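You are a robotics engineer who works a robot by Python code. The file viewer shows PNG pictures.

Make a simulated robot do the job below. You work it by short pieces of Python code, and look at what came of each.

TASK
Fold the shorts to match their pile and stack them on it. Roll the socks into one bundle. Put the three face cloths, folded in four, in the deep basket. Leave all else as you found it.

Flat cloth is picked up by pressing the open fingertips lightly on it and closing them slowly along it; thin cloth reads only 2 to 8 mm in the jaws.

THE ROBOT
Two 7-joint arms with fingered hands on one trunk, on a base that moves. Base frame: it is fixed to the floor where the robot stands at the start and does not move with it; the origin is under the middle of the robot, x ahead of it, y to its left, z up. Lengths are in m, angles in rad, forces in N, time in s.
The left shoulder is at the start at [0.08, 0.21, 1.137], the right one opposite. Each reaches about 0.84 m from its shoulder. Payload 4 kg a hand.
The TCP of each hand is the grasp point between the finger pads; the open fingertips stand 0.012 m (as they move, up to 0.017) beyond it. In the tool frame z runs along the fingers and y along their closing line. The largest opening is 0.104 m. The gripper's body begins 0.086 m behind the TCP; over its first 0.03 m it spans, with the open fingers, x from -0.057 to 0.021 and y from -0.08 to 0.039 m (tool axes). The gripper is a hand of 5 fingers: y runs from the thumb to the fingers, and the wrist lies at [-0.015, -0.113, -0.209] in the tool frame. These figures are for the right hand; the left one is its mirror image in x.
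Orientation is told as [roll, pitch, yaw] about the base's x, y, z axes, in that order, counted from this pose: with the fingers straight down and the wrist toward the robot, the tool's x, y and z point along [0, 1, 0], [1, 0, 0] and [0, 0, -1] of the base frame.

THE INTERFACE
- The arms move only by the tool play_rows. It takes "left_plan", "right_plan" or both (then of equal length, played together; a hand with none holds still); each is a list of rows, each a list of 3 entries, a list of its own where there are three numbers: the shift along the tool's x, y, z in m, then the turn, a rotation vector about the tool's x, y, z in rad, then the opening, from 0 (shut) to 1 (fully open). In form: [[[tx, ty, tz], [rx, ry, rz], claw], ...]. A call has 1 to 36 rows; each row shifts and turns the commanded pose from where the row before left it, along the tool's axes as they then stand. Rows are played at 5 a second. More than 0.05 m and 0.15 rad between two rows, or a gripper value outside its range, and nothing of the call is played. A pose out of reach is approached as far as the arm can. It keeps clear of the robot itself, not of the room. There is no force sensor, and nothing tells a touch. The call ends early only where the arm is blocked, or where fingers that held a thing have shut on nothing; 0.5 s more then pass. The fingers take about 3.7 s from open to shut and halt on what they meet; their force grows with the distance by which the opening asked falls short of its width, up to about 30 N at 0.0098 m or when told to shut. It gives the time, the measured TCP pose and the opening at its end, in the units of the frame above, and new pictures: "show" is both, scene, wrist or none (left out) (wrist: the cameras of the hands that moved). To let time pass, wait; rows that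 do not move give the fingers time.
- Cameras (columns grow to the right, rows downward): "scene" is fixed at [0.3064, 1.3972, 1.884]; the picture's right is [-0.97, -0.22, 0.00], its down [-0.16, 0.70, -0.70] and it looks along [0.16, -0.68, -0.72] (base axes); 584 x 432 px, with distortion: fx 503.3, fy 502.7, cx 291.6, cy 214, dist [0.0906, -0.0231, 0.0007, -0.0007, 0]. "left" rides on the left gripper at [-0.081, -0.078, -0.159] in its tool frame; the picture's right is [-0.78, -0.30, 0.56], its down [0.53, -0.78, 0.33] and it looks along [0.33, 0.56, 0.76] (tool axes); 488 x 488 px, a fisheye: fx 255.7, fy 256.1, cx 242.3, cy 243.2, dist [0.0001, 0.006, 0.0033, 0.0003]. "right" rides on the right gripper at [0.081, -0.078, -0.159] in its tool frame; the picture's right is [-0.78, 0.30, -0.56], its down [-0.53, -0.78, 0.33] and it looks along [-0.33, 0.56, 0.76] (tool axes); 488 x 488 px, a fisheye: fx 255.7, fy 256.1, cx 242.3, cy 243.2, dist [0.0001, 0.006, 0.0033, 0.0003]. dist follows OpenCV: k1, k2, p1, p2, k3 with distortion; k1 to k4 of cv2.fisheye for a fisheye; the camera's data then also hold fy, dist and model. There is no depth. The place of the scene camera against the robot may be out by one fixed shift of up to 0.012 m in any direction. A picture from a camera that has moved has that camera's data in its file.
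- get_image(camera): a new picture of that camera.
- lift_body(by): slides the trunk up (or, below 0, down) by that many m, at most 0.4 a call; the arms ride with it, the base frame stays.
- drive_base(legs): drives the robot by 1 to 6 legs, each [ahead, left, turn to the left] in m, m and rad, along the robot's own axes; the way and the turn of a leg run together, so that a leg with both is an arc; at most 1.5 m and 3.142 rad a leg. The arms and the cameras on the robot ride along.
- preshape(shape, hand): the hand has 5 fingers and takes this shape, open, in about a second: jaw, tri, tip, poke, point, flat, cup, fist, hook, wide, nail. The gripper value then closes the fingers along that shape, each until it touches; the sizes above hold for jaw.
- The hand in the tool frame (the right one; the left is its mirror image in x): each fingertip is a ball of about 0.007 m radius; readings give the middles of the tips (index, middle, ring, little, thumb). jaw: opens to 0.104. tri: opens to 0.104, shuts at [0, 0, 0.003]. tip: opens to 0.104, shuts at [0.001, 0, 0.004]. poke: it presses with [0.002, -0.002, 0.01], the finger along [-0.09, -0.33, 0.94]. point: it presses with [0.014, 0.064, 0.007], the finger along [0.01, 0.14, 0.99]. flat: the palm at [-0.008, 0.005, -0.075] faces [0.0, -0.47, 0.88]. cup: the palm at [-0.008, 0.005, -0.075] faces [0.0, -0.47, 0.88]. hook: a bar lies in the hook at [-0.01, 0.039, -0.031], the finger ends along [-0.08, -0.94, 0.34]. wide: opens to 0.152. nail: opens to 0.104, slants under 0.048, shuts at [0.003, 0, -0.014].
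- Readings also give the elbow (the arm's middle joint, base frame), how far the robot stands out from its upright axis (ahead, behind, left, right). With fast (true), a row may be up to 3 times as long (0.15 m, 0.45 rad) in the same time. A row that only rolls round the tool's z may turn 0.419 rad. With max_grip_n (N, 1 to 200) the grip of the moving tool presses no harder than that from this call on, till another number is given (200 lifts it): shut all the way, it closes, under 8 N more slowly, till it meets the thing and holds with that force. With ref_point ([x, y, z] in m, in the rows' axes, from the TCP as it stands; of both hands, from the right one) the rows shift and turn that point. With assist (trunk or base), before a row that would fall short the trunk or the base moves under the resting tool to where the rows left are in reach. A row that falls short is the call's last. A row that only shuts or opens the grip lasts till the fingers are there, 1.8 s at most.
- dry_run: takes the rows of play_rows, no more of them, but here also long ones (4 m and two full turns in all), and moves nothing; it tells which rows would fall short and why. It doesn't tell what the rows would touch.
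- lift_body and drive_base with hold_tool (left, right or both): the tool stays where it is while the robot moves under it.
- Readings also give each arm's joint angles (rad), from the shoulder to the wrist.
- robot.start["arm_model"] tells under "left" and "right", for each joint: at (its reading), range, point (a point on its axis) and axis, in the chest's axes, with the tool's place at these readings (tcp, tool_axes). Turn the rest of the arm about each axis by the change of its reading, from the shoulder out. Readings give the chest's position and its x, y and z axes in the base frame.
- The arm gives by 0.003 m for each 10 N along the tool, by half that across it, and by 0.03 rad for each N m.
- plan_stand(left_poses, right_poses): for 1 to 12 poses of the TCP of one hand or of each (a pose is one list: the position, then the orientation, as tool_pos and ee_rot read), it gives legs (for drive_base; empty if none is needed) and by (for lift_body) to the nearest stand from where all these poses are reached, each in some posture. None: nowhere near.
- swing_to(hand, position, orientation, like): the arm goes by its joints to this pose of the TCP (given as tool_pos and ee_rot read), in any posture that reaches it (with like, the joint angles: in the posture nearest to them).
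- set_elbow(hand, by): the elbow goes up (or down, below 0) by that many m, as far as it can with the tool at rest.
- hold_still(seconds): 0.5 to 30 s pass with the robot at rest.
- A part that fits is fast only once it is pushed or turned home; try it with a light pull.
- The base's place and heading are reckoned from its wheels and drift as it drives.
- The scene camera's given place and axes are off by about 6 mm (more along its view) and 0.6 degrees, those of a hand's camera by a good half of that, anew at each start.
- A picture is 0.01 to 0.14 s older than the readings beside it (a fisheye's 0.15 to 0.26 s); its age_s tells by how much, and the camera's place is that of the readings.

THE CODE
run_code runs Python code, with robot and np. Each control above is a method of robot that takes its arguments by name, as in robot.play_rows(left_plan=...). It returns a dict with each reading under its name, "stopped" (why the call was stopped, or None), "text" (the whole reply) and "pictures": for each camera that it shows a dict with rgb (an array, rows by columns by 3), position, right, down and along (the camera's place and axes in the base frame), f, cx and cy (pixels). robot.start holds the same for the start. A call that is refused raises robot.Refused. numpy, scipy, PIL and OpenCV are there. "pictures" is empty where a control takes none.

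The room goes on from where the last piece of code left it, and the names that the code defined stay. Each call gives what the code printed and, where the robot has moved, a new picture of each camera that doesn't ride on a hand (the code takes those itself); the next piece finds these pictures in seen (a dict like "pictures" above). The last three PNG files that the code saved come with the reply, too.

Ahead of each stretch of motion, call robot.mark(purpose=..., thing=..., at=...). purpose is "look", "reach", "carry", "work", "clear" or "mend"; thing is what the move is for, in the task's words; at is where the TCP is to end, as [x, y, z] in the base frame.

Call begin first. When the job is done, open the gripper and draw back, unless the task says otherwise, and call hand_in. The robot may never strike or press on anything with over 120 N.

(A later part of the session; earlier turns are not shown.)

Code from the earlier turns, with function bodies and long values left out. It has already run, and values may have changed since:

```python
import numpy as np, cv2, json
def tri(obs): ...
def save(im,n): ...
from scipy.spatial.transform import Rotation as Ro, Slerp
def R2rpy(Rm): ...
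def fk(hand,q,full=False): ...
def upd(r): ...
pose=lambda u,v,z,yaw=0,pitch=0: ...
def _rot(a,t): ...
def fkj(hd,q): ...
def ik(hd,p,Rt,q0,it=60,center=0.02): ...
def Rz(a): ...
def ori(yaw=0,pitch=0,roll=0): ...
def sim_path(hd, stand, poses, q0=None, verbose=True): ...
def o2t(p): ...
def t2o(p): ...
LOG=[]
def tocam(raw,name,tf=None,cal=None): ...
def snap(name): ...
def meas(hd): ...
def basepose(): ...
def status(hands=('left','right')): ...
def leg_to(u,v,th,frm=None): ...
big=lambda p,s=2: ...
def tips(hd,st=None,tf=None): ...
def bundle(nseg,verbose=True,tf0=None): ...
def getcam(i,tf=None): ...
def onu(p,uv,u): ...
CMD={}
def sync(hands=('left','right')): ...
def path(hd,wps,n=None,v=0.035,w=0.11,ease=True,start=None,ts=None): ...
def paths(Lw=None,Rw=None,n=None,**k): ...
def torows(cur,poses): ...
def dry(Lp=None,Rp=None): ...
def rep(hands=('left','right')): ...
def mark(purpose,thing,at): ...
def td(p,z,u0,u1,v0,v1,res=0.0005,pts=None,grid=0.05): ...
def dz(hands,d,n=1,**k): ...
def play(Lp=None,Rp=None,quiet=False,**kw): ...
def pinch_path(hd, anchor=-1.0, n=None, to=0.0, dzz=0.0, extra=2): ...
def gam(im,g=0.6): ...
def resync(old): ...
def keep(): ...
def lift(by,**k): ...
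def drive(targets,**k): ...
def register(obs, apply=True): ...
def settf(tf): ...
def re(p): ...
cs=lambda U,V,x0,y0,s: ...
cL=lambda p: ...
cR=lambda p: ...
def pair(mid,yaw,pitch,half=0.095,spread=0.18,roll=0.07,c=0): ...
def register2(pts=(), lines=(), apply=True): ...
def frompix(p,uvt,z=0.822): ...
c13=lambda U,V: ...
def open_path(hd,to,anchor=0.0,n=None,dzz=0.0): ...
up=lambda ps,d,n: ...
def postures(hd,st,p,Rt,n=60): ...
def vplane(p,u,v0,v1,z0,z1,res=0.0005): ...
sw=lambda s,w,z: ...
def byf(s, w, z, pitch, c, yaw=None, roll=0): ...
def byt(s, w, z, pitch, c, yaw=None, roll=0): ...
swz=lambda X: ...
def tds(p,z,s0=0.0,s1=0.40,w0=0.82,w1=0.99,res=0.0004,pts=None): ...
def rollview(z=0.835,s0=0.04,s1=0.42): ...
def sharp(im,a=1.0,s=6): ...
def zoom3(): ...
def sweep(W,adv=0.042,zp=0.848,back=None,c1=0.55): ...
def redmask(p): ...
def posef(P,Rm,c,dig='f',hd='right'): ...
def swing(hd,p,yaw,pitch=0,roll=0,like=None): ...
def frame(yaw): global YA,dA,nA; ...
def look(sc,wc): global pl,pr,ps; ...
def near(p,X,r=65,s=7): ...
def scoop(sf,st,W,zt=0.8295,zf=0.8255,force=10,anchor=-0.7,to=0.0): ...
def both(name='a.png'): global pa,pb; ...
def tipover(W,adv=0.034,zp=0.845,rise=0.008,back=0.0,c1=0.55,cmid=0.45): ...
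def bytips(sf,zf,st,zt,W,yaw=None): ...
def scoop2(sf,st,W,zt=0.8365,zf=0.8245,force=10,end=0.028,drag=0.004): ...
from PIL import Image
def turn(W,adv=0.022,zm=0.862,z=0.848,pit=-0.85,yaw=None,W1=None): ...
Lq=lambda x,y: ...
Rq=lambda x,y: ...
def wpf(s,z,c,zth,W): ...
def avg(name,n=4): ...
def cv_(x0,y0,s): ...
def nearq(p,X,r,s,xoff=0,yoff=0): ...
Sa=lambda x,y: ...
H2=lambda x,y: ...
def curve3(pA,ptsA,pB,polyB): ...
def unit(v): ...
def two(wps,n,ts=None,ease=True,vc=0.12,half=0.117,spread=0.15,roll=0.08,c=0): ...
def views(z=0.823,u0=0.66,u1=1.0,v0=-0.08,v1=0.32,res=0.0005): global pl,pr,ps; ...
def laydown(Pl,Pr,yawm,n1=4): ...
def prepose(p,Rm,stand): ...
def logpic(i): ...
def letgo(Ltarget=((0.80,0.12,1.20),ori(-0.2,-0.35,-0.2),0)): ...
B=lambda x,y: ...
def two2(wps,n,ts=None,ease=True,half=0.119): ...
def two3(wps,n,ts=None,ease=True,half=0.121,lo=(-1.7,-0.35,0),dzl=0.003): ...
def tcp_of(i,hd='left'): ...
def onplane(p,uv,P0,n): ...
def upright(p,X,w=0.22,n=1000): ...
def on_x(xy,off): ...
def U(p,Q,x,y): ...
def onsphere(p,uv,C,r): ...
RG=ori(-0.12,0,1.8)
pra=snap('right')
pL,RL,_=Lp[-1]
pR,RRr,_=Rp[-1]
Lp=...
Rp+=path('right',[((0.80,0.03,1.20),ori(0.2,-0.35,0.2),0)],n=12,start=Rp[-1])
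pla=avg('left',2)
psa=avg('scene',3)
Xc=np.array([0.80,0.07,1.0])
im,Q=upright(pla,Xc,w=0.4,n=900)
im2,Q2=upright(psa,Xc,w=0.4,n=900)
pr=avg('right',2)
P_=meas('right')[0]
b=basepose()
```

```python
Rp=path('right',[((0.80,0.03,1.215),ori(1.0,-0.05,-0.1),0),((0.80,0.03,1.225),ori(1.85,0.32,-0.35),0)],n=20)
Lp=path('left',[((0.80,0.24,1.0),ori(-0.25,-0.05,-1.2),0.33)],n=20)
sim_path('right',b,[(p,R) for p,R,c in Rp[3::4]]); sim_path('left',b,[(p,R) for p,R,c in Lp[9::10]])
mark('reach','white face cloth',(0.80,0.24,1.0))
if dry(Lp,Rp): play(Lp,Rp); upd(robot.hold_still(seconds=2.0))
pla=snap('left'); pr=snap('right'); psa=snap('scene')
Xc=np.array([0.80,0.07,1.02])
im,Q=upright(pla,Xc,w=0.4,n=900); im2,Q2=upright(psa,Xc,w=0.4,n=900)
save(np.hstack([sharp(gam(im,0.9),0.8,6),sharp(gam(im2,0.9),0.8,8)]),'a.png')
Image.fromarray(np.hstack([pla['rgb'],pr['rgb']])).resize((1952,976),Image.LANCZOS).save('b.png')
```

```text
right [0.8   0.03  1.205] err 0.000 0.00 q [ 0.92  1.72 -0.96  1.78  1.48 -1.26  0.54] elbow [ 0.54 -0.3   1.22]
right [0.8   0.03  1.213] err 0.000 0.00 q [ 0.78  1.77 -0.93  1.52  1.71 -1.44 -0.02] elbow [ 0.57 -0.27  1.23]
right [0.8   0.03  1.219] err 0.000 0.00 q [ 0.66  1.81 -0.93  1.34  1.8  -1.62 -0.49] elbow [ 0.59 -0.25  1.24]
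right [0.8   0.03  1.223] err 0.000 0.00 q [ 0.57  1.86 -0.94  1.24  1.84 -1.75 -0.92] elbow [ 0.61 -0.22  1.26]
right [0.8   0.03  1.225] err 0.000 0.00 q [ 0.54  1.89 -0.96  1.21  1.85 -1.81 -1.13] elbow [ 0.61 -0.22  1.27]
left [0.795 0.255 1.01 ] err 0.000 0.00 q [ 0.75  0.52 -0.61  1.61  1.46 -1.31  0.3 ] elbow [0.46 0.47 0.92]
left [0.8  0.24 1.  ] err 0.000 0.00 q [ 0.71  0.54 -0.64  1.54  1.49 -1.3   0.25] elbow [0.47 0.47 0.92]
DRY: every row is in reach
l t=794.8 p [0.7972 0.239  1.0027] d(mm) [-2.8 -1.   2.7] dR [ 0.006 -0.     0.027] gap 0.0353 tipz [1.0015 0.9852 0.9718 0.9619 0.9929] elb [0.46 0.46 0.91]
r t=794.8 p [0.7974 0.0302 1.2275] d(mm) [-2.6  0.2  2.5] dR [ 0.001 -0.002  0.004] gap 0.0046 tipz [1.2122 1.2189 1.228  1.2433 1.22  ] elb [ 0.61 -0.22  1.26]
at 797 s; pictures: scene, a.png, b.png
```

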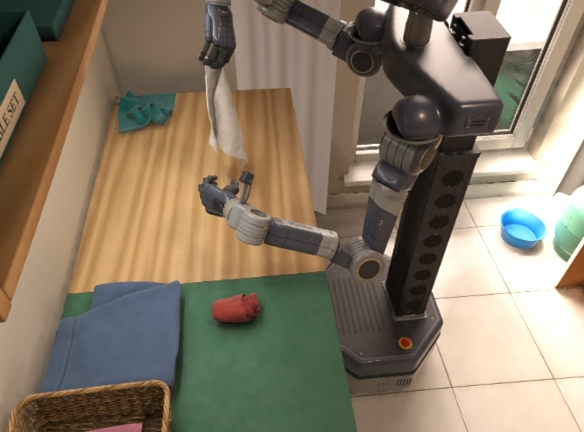

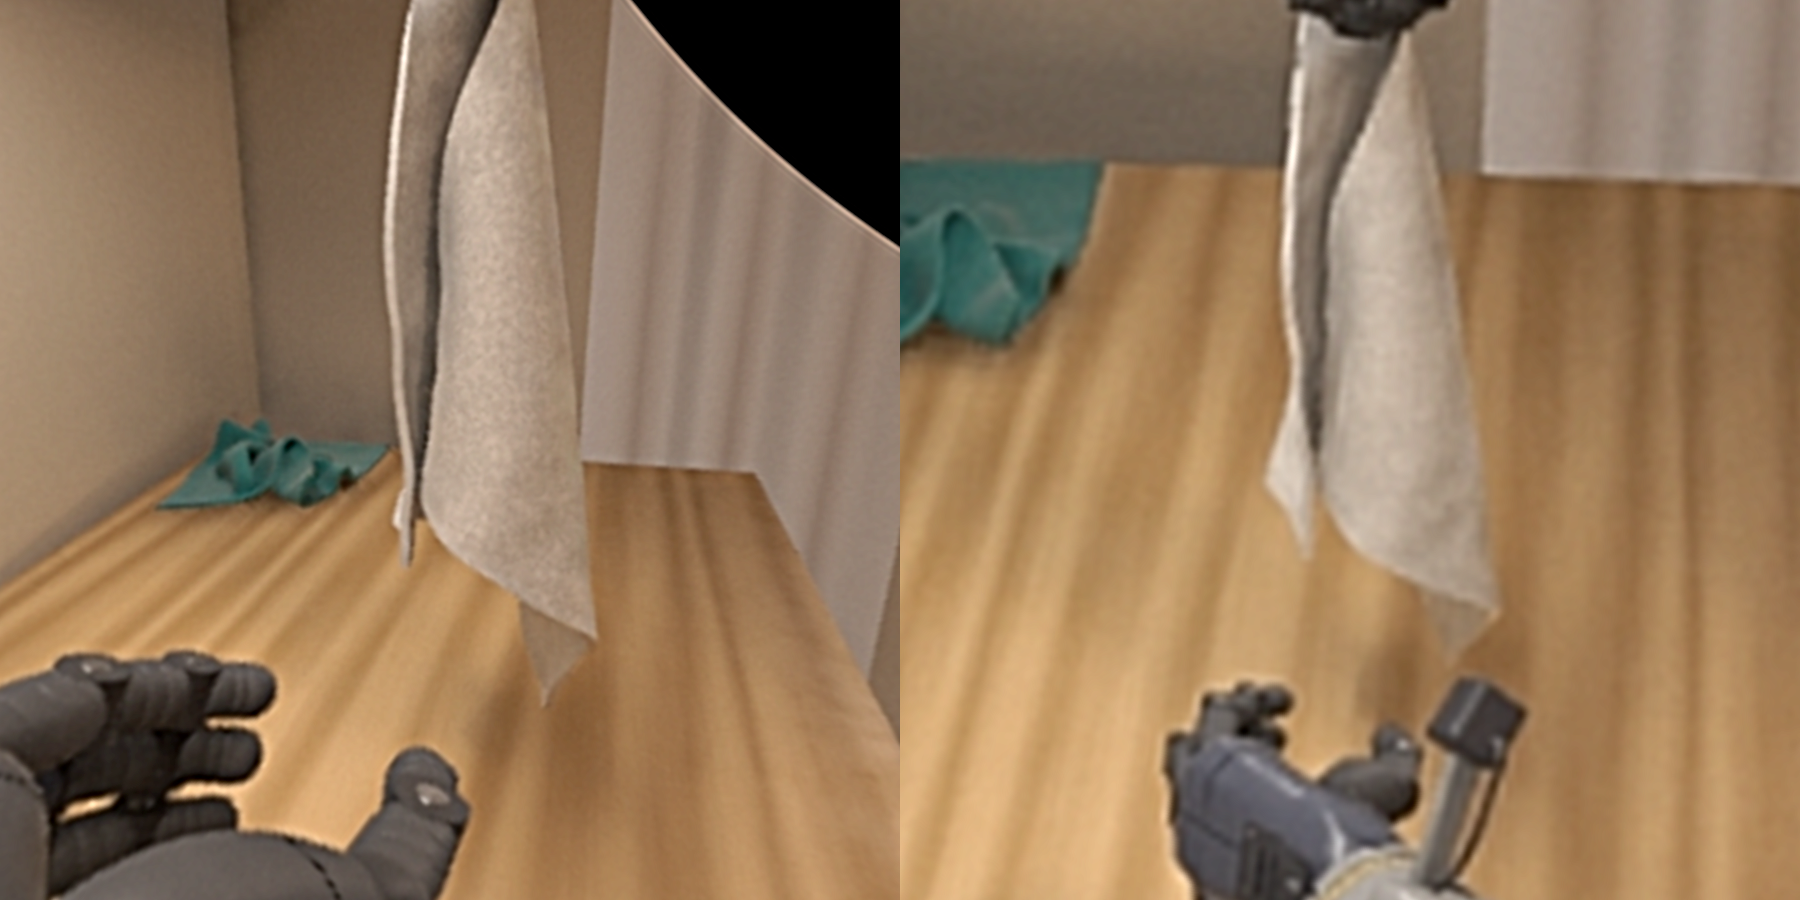

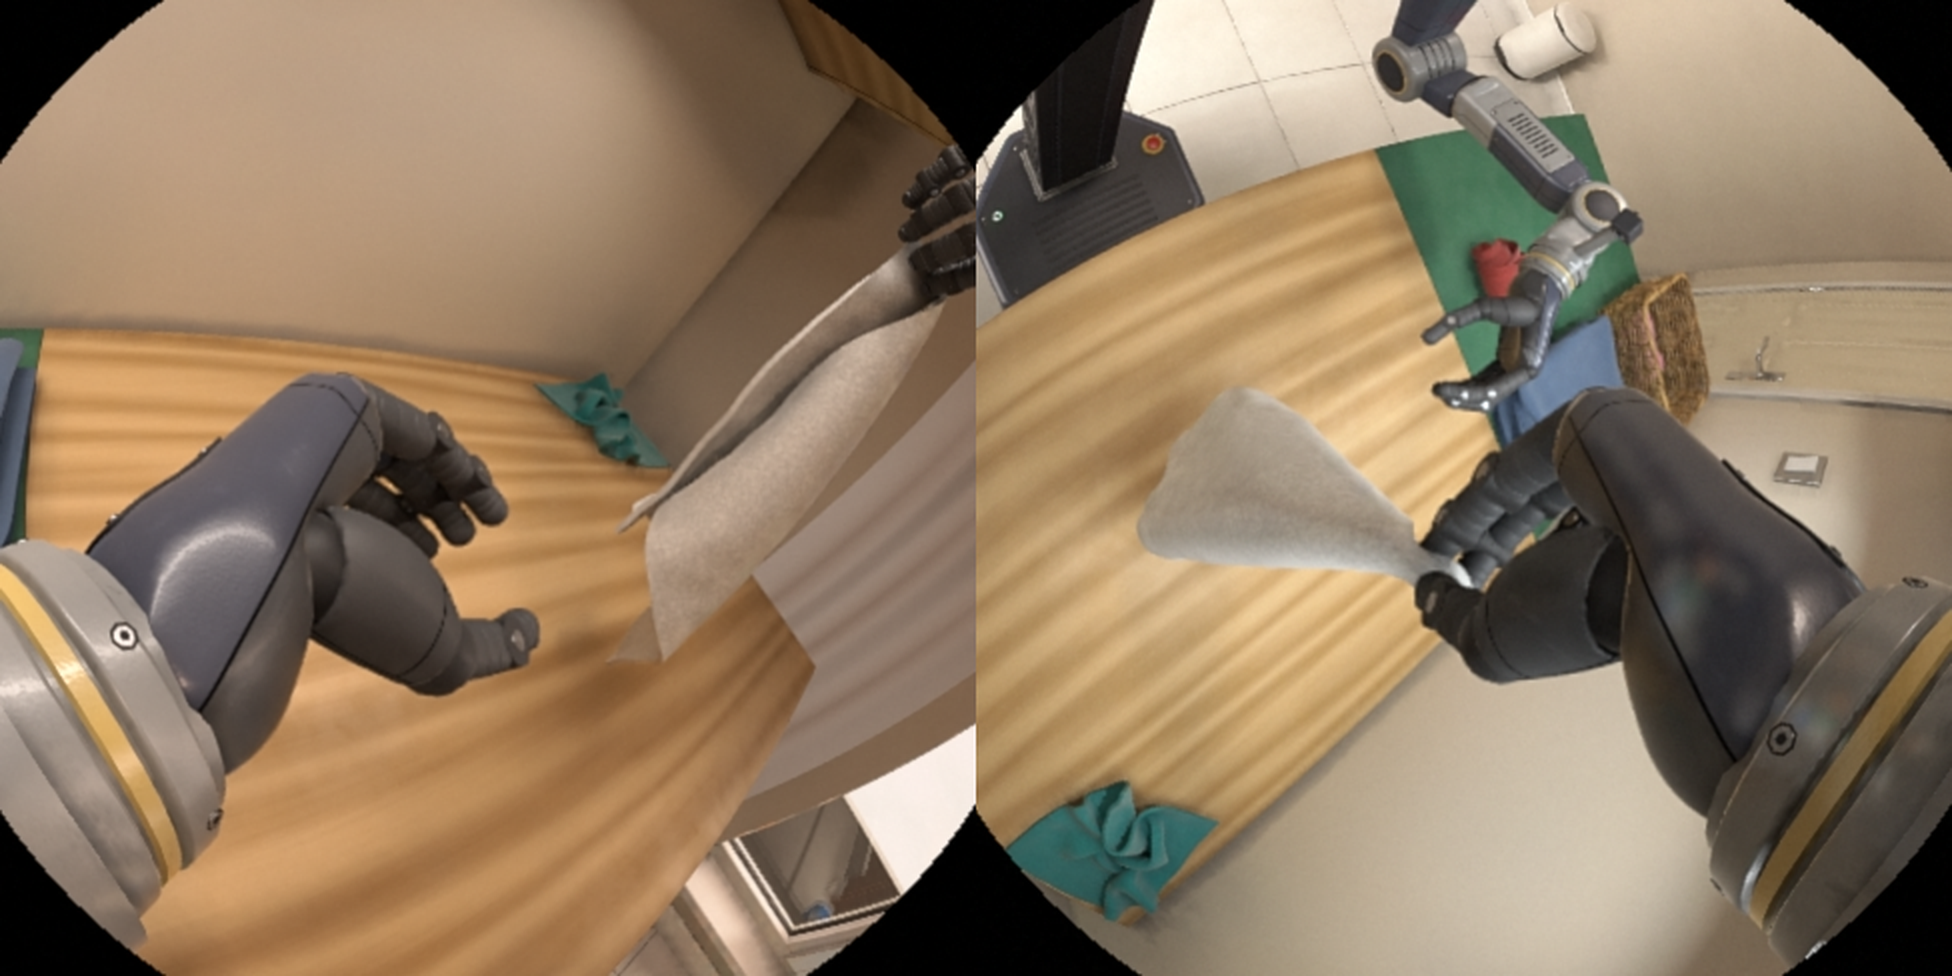

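```python
upd(robot.hold_still(seconds=1.0))
p1=snap('left'); pla=snap('left'); psa=avg('scene',2); p2=snap('left')
Xc=np.array([0.81,0.05,0.99])
im,Q=upright(pla,Xc,w=0.2,n=900); im2,Q2=upright(psa,Xc,w=0.2,n=900)
save(np.hstack([sharp(gam(im,0.9),0.8,6),sharp(gam(im2,0.9),0.8,8)]),'a.png')
print(np.abs(p1['rgb'].astype(int)-p2['rgb']).mean(2)[230:330,290:400].max())
```

```text
16.0
at 798 s; pictures: scene, a.png
```

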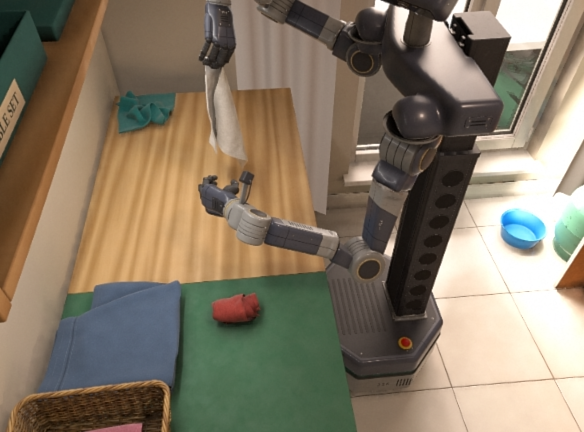

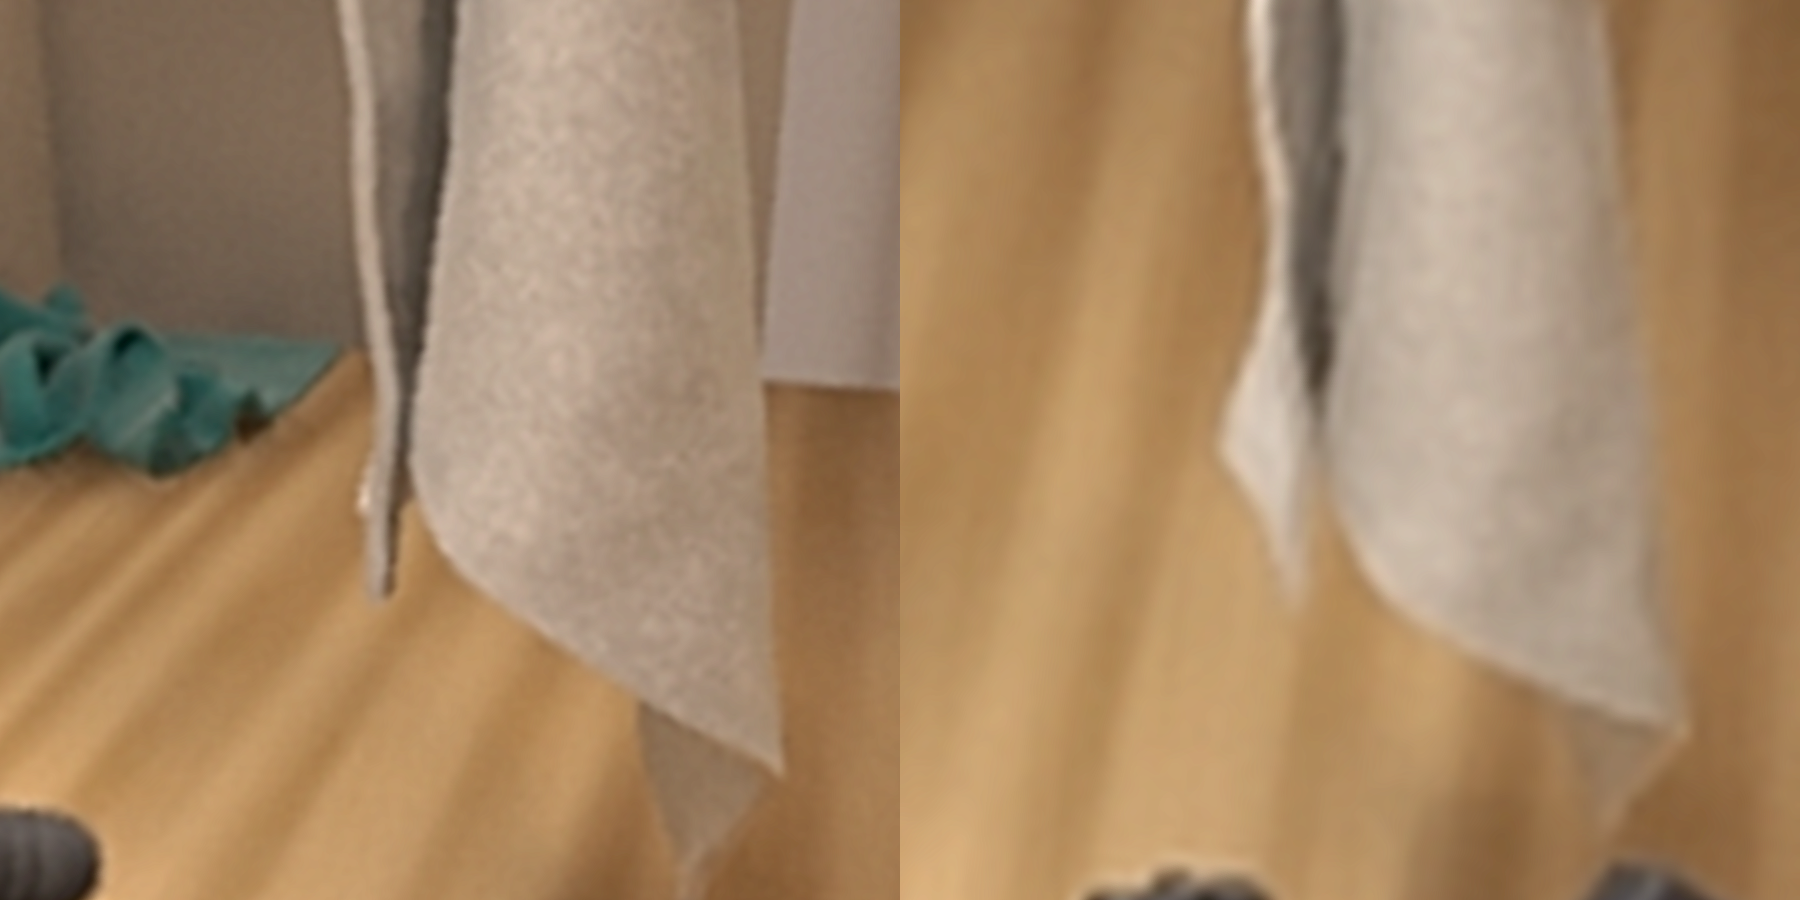

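```python
print('B',tri([(pla,U(pla,Q,381,598)),(psa,U(psa,Q2,397,612))]))
print('lower edge bulge',tri([(pla,U(pla,Q,360,505)),(psa,U(psa,Q2,319,445))]))
print('A roll',tri([(pla,U(pla,Q,412,475)),(psa,U(psa,Q2,428,480))]), tri([(pla,U(pla,Q,782,776)),(psa,U(psa,Q2,790,733))]))
print('edge B'); curve3(pla,[U(pla,Q,x,y) for x,y in[(384,500),(388,400),(375,300),(363,150)]],psa,[U(psa,Q2,x,y) for x,y in[(397,612),(405,520),(408,430),(385,280),(375,170),(355,20)]])
print('roll lower edge'); curve3(pla,[U(pla,Q,x,y) for x,y in[(425,520),(450,560),(520,615),(620,680)]],psa,[U(psa,Q2,x,y) for x,y in[(428,480),(445,530),(490,597),(560,650),(660,695),(790,733)]])
```

```text
B (array([0.8196, 0.0767, 0.9652]), [0.0006, 0.0006])
lower edge bulge (array([0.8444, 0.0009, 0.9516]), [0.0011, 0.0011])
A roll (array([0.8151, 0.0605, 0.9886]), [0.0011, 0.0011]) (array([0.7321, 0.0696, 0.9288]), [0.0001, 0.0001])
edge B
[0.8182 0.0767 0.9888] 0.0002 28
[0.8176 0.0742 1.0103] 0.0001 56
[0.8196 0.0753 1.0319] 0.0 82
[0.8236 0.068  1.0602] 0.0001 125
roll lower edge
[0.7971 0.1262 1.0095] 0.0007 57
[0.7985 0.1    0.9887] 0.0006 57
[0.7829 0.1117 0.9846] 0.0 94
[0.7645 0.1047 0.969 ] 0.0 134
at 798 s; pictures: none, as the robot has not moved
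```

```python
LG=ori(-0.35,-0.0,-1.48)
Lp=path('left',[((0.828,0.19,0.983),ori(-0.33,-0.02,-1.4),0.28),((0.832,0.135,0.977),LG,0.26)],n=9)
sim_path('left',b,[(p,R) for p,R,c in Lp[2::3]]+[(np.array([0.828,0.062,0.977]),LG)])
mark('reach','white face cloth',(0.828,0.062,0.978))
if dry(Lp,None): play(Lp,None)
pl2=snap('left'); pr=snap('right')
im3,Q3=upright(pl2,np.array([0.815,0.075,0.985]),w=0.14,n=900)
save(np.hstack([sharp(gam(im3,0.9),0.8,6),near(pr,np.array([0.81,0.09,0.98]),r=75,s=6)]),'a.png')
print(tips('left'))
```

```text
left [0.819 0.216 0.99 ] err 0.000 0.00 q [ 0.6   0.57 -0.61  1.38  1.59 -1.25  0.18] elbow [0.49 0.46 0.92]
left [0.83  0.173 0.98 ] err 0.000 0.00 q [ 0.46  0.59 -0.59  1.23  1.71 -1.18  0.12] elbow [0.5  0.44 0.93]
left [0.832 0.135 0.977] err 0.000 0.00 q [ 0.36  0.59 -0.58  1.19  1.74 -1.11  0.11] elbow [0.51 0.43 0.93]
left [0.828 0.062 0.977] err 0.000 0.00 q [ 0.19  0.6  -0.6   1.18  1.72 -0.93  0.14] elbow [0.52 0.41 0.93]
DRY: every row is in reach
l t=800.2 p [0.8321 0.1345 0.9787] d(mm) [ 0.1 -0.5  1.7] dR [ 0.008 -0.005  0.027] gap 0.0274 tipz [0.9771 0.9607 0.9445 0.9292 0.9718] elb [0.5  0.43 0.92]
[[0.8489 0.1236 0.9841]
 [0.8507 0.1251 0.9677]
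 [0.8541 0.1298 0.9515]
 [0.8595 0.1423 0.9362]
 [0.8118 0.1386 0.9788]]
at 800 s; pictures: scene, a.png
```

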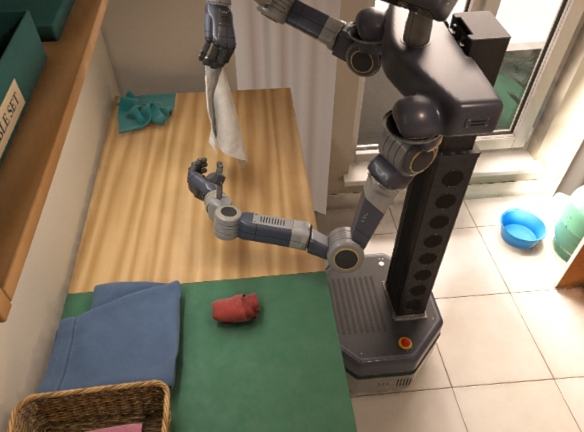

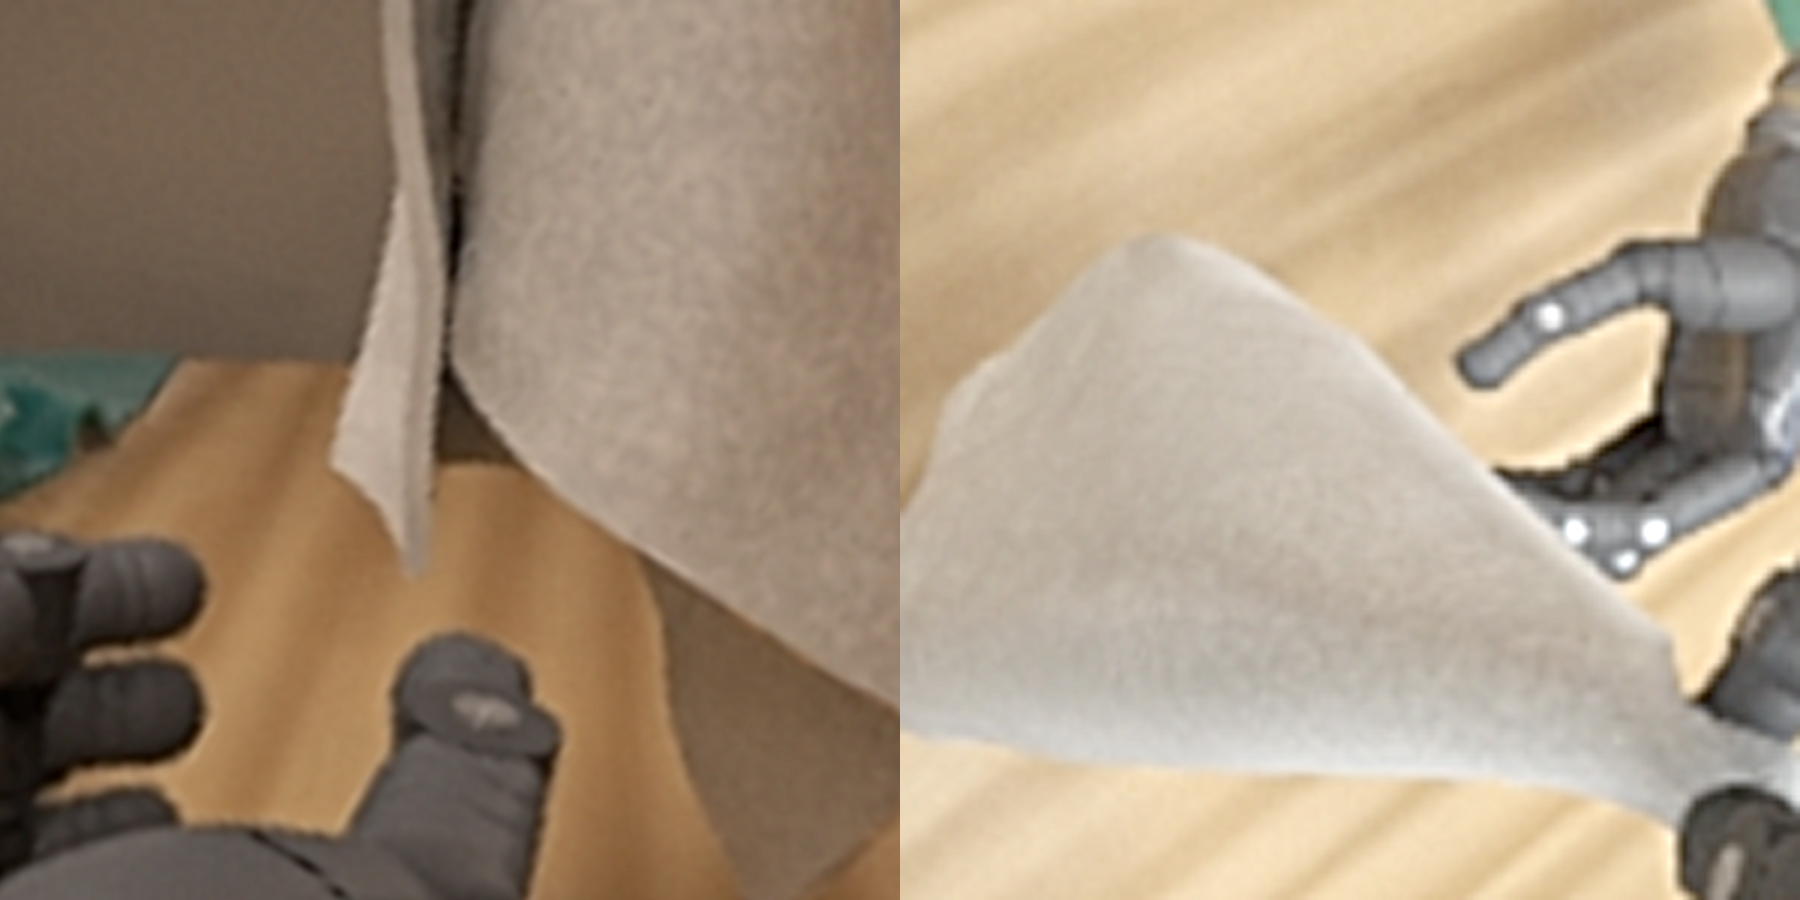

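```python
print('B',tri([(pla,U(pla,Q,381,598)),(pl2,U(pl2,Q3,415,575))]),tri([(pla,U(pla,Q,381,598)),(psa,U(psa,Q2,397,612)),(pl2,U(pl2,Q3,415,575))]))
print('roll lower edge'); _=curve3(pl2,[U(pl2,Q3,x,y) for x,y in[(455,365),(485,420),(530,475),(600,530),(700,595)]],psa,[U(psa,Q2,x,y) for x,y in[(426,440),(428,480),(445,530),(490,597),(560,650),(660,695),(790,733)]])
print('lower edge'); _=curve3(pl2,[U(pl2,Q3,x,y) for x,y in[(400,545),(380,505),(335,463)]],psa,[U(psa,Q2,x,y) for x,y in[(397,612),(375,560),(360,515),(319,445)]])
```

```text
B (array([0.8213, 0.0686, 0.9607]), [0.0005, 0.0005]) (array([0.8203, 0.0745, 0.9635]), [0.0009, 0.0005, 0.0006])
roll lower edge
[0.8157 0.046  0.9895] 0.0002 0
[0.8095 0.0796 0.9918] 0.0001 35
[0.8024 0.0894 0.9869] 0.0 57
[0.7924 0.0993 0.9828] 0.0 82
[0.7784 0.1033 0.975 ] 0.0001 112
lower edge
[0.8241 0.0634 0.9633] 0.0 38
[0.829  0.048  0.9639] 0.0 90
[0.843  0.0039 0.9542] 0.0 196
at 800 s; pictures: none, as the robot has not moved
```

```python
Lp=path('left',[((0.8235,0.095,0.977),LG,0.26),((0.8235,0.0555,0.978),ori(-0.3,0,-1.48),0.25)],n=8)
Lp+=[(Lp[-1][0]+[0.0005*min(i,4),0,0],Lp[-1][1],c) for i,c in enumerate((0.2,0.15,0.1,0.05,0,0,0,0))]
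if dry(Lp,None): play(Lp,None,max_grip_n=12)
pl2=snap('left'); pr=snap('right'); psb=snap('scene')
im3,Q3=upright(pl2,np.array([0.82,0.06,0.985]),w=0.14,n=900); im2,_=upright(psb,np.array([0.82,0.06,1.0]),w=0.25,n=900)
save(np.hstack([sharp(gam(im3,0.8),0.8,6),sharp(gam(im2,0.8),0.8,8)]),'a.png')
```

```text
DRY: every row is in reach
l t=805.0 p [0.8279 0.0545 0.9789] d(mm) [ 2.4 -1.   0.9] dR [ 0.01  -0.003  0.024] gap 0.005 tipz [0.9771 0.9596 0.9452 0.931  0.9729] elb [0.51 0.41 0.92]
at 805 s; pictures: scene, a.png
```

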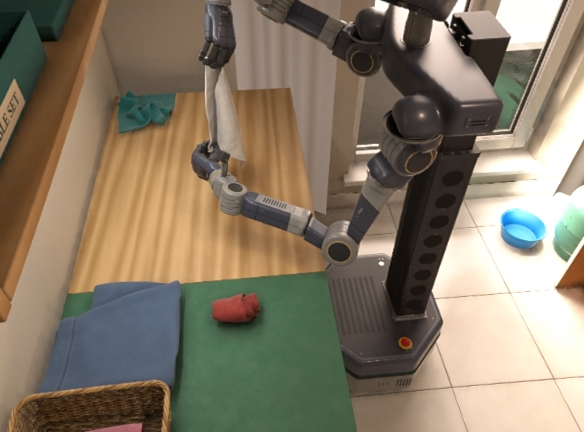

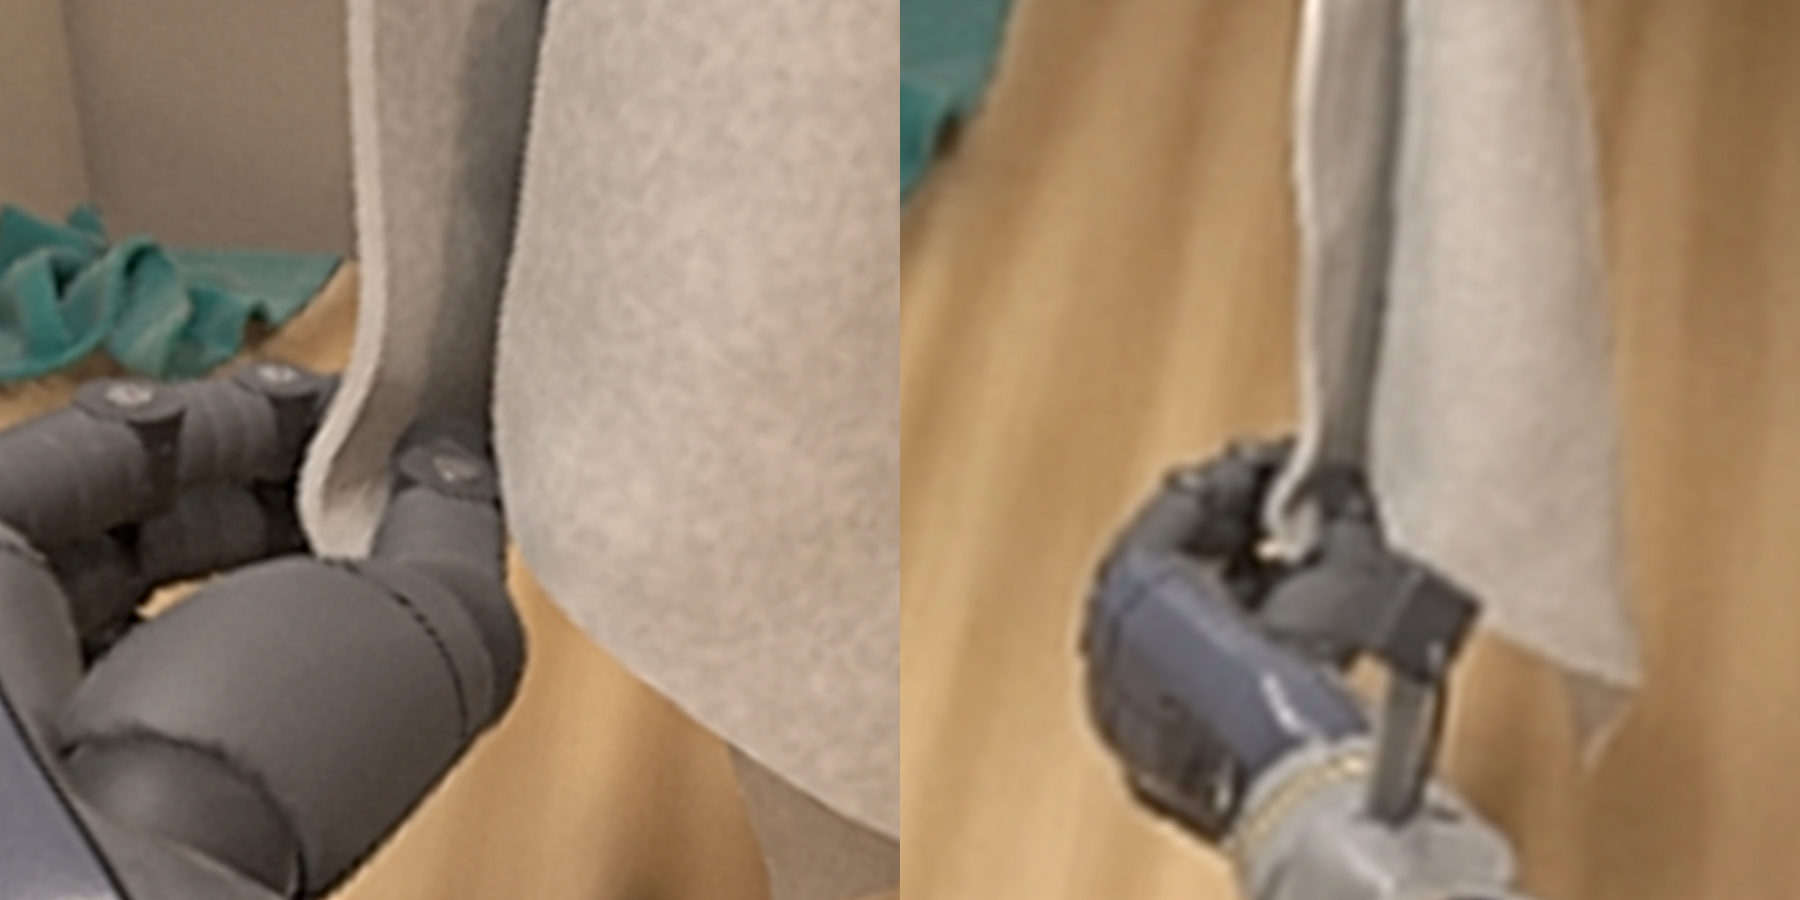

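```python
def two4(wps,n,ts=None,ease=True,half=0.121,ro=(1.7,-0.35,0),dzr=0.003):
    Lw=[];Rw=[]
    for w in wps:
        u,z,pit,v,yw=w[:5]; r=w[5] if len(w)>5 else ro
        a,b_=pair((u,v,z),yw,pit,half=half,spread=0.15,roll=0.07); Lw.append(a); Rw.append((b_[0]+[0,0,dzr],ori(yw+r[0],r[1],r[2]),0))
    return paths(Lw,Rw,n=n,ts=ts,ease=ease)
a,b_=pair((0.875,0.12,1.125),0,-0.2,half=0.121,spread=0.15,roll=0.07)
Lp,Rp=paths([((0.852,0.175,1.05),ori(-0.22,-0.1,-0.8),0),a],[((0.835,0.012,1.205),ori(1.78,0.0,-0.17),0),(b_[0]+[0,0,0.003],ori(1.7,-0.35,0),0)],n=18,ts=[0.5,1])
print(np.round([np.linalg.norm(l[0]-r[0]) for l,r in zip(Lp,Rp)],3))
sim_path('right',b,[(p,R) for p,R,c in Rp[5::6]])
mark('work','white face cloth',(0.875,0.241,1.125))
if dry(Lp,Rp): play(Lp,Rp); upd(robot.hold_still(seconds=1.0))
ps=snap('scene'); pl=snap('left'); pr=snap('right')
Image.fromarray(np.hstack([pl['rgb'],pr['rgb']])).resize((1952,976),Image.LANCZOS).save('b.png')
im2,_=upright(ps,np.array([0.87,0.12,1.0]),w=0.45,n=800); save(sharp(im2,0.8,6),'a.png')
```

```text
[0.249 0.246 0.241 0.236 0.232 0.229 0.227 0.226 0.226 0.225 0.225 0.226 0.228 0.231 0.235 0.239 0.241 0.242]
right [0.82  0.019 1.217] err 0.000 0.00 q [ 0.52  1.82 -0.94  1.02  1.9  -1.84 -1.15] elbow [ 0.62 -0.21  1.25]
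right [0.851 0.006 1.182] err 0.000 0.00 q [ 0.49  1.7  -0.92  0.77  1.99 -1.84 -1.22] elbow [ 0.63 -0.21  1.21]
right [ 0.875 -0.001  1.128] err 0.000 0.00 q [ 0.44  1.58 -0.9   0.56  2.03 -1.85 -1.34] elbow [ 0.63 -0.2   1.17]
DRY: every row is in reach
l t=809.0 p [0.8724 0.24   1.1272] d(mm) [-2.6 -1.   2.2] dR [ 0.009 -0.     0.024] gap 0.0033 tipz [1.1186 1.1163 1.1192 1.1301 1.1183] elb [0.63 0.51 1.12]
r t=809.0 p [ 0.8729 -0.0003  1.1304] d(mm) [-2.1  0.7  2.4] dR [-0.001  0.002  0.008] gap 0.005 tipz [1.1229 1.1227 1.1249 1.1367 1.1217] elb [ 0.63 -0.2   1.17]
at 810 s; pictures: scene, b.png, a.png
```

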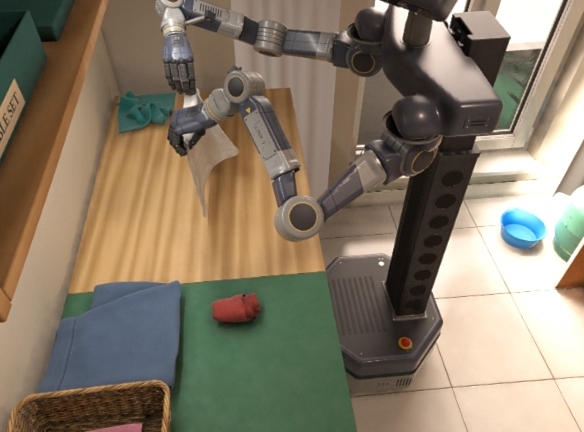

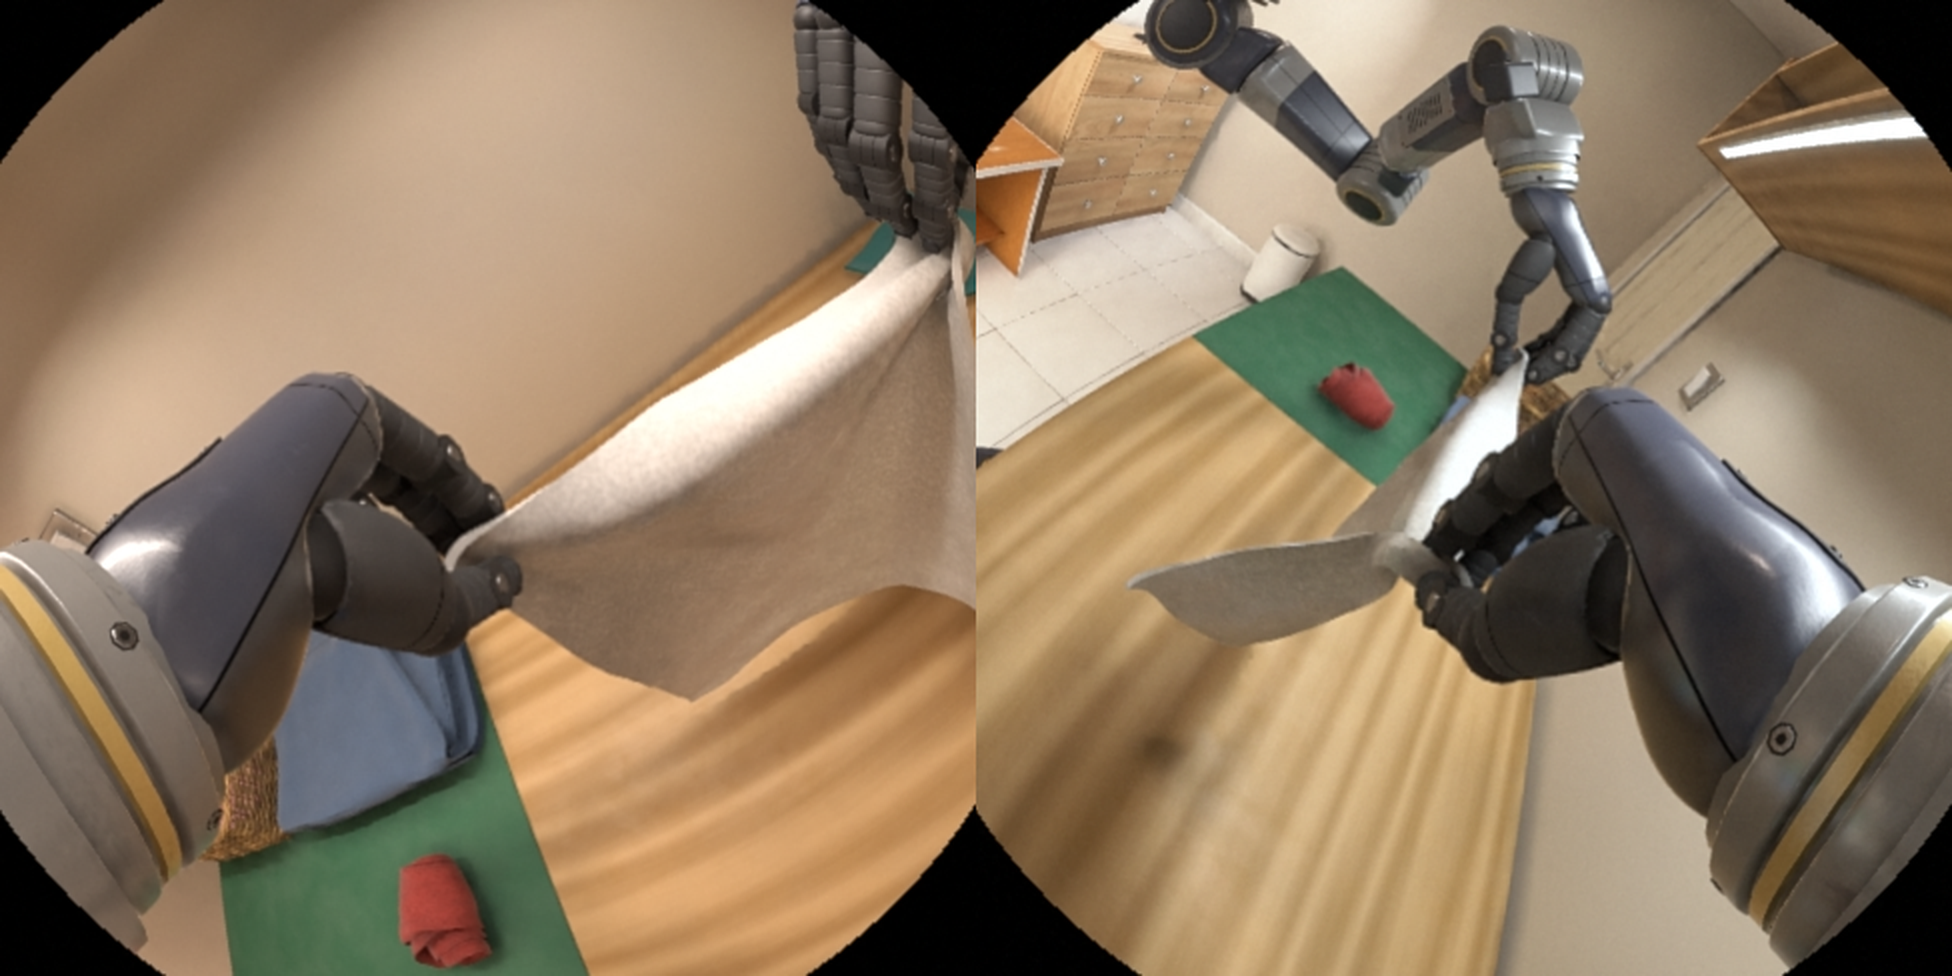

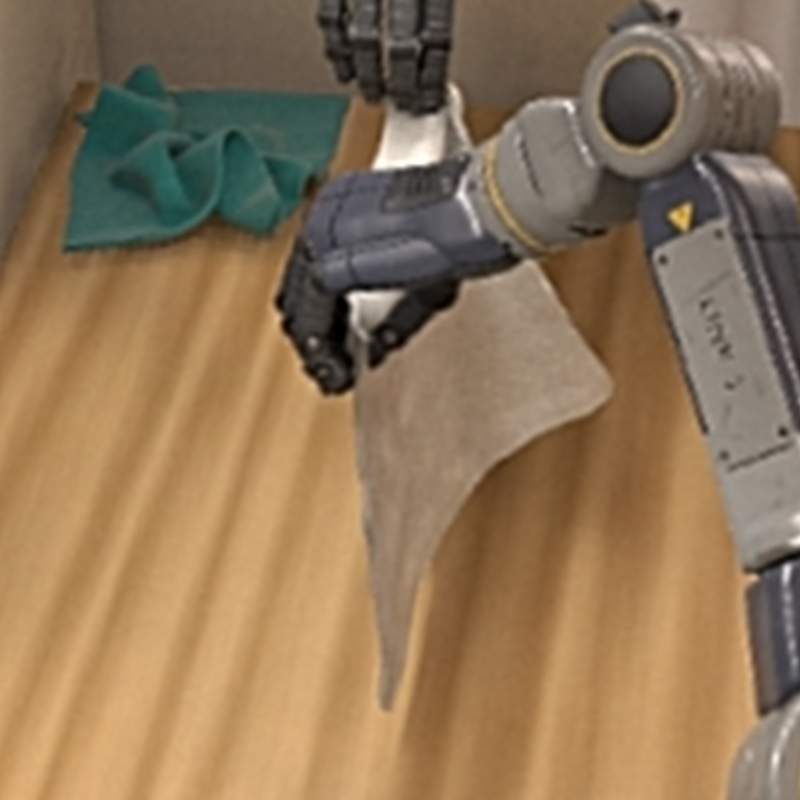

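```python
Image.fromarray(np.vstack([np.hstack([cv2.resize(logpic(456)['rgb'],(660,488)),logpic(457)['rgb'],logpic(458)['rgb']]),np.hstack([cv2.resize(logpic(459)['rgb'],(660,488)),logpic(460)['rgb'],logpic(461)['rgb']])])).save('a.png')
for i in (456,459): print(tcp_of(i),tcp_of(i,'right'),LOG[i]['st']['left_ee_rot'])
print('A',tri([(ps,U(ps,_,612,388)),(pr,H2(1130-976,585))]), 'BL',tri([(ps,U(ps,_,388,712)),(pl,H2(693,700))]))
Ry_=lambda t: Ro.from_rotvec([0,t,0]).as_matrix()
Rn=Ry_(-0.6)@ori(1.7,-0.85,0); print(Rn.round(2),R2rpy(Rn))
sim_path('right',b,[(np.array([0.875,0,1.128]),Ro.from_rotvec(f*Ro.from_matrix(Rn@CMD['right'][1].T).as_rotvec()).as_matrix()@CMD['right'][1]) for f in (0.33,0.66,1)]+[(np.array([0.84,0,1.07]),Rn),(np.array([0.78,0,1.0]),Rn),(np.array([0.72,0,0.935]),Rn)])
```

```text
[0.8642 0.2411 1.1152] [0.8648 0.0033 1.1123] [0.002, -0.347, -1.356]
[0.7167 0.2418 0.9346] [0.7155 0.0014 0.9321] [0.002, -0.349, -1.361]
A (array([0.7545, 0.0193, 0.9408]), [0.0011, 0.0011]) BL (array([0.8627, 0.2282, 0.8612]), [0.0009, 0.0009])
[[-0.82 -0.49  0.29]
 [-0.13  0.65  0.75]
 [-0.56  0.57 -0.6 ]] [-0.7514 -0.609   2.2177]
right [0.875 0.    1.128] err 0.000 0.00 q [ 0.51  1.46 -0.78  0.69  2.03 -1.8  -1.47] elbow [ 0.62 -0.21  1.14]
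right [0.875 0.    1.128] err 0.000 0.00 q [ 0.54  1.36 -0.7   0.75  2.08 -1.77 -1.65] elbow [ 0.61 -0.21  1.11]
right [0.875 0.    1.128] err 0.000 0.00 q [ 0.55  1.28 -0.62  0.77  2.12 -1.78 -1.85] elbow [ 0.6  -0.21  1.08]
right [0.84 0.   1.07] err 0.000 0.00 q [ 0.64  1.08 -0.65  0.98  2.08 -1.75 -1.87] elbow [ 0.57 -0.22  1.03]
right [0.78 0.   1.  ] err 0.000 0.00 q [ 0.81  0.82 -0.74  1.23  2.02 -1.75 -1.91] elbow [ 0.5  -0.21  0.97]
right [0.72  0.    0.935] err 0.000 0.00 q [ 1.02  0.59 -0.86  1.38  1.92 -1.81 -2.  ] elbow [ 0.44 -0.19  0.93]
at 810 s; pictures: a.png
```

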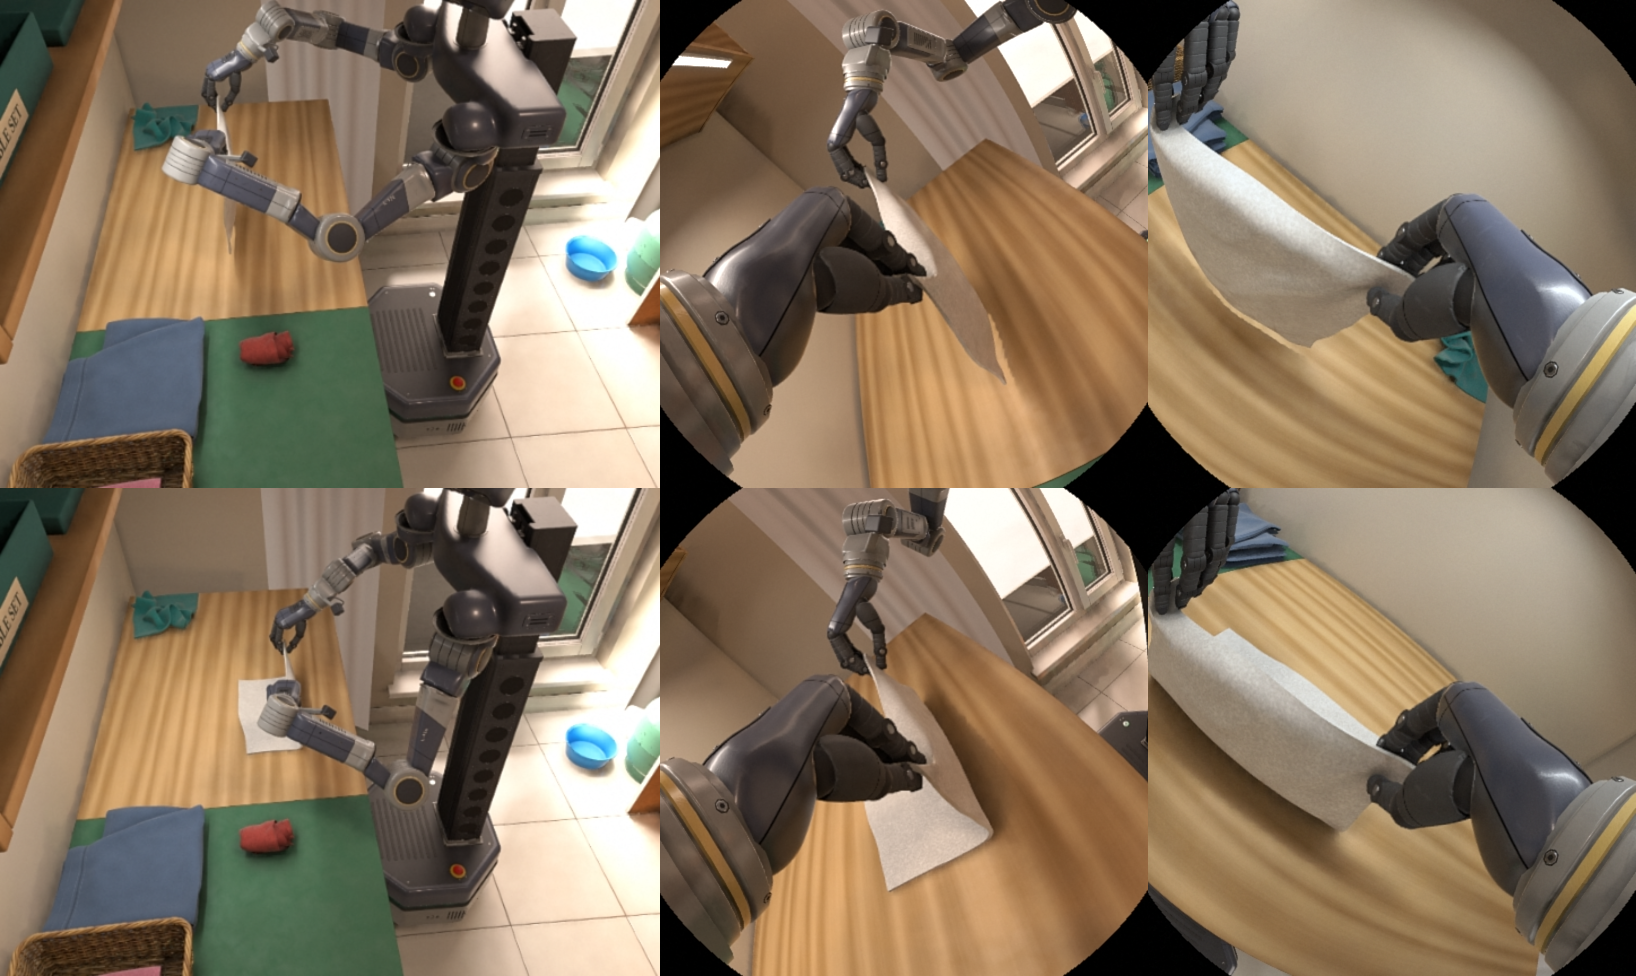

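```python
Rp=path('right',[((0.875,-0.003,1.128),Rn,0)],n=11)
mark('work','white face cloth',(0.875,-0.003,1.128))
if dry(None,Rp): play(None,Rp); upd(robot.hold_still(seconds=1.0))
ps=snap('scene'); pl=snap('left'); pr=snap('right')
Image.fromarray(np.hstack([pl['rgb'],pr['rgb']])).resize((1952,976),Image.LANCZOS).save('b.png')
im2,Q2=upright(ps,np.array([0.87,0.12,1.0]),w=0.45,n=800); save(sharp(im2,0.8,6),'a.png')
```

```text
DRY: every row is in reach
r t=813.1 p [ 0.8732 -0.0028  1.1297] d(mm) [-1.8  0.2  1.7] dR [ 0.003 -0.     0.006] gap 0.005 tipz [1.1231 1.1301 1.1402 1.1576 1.1197] elb [ 0.6  -0.21  1.08]
at 815 s; pictures: scene, b.png, a.png
```

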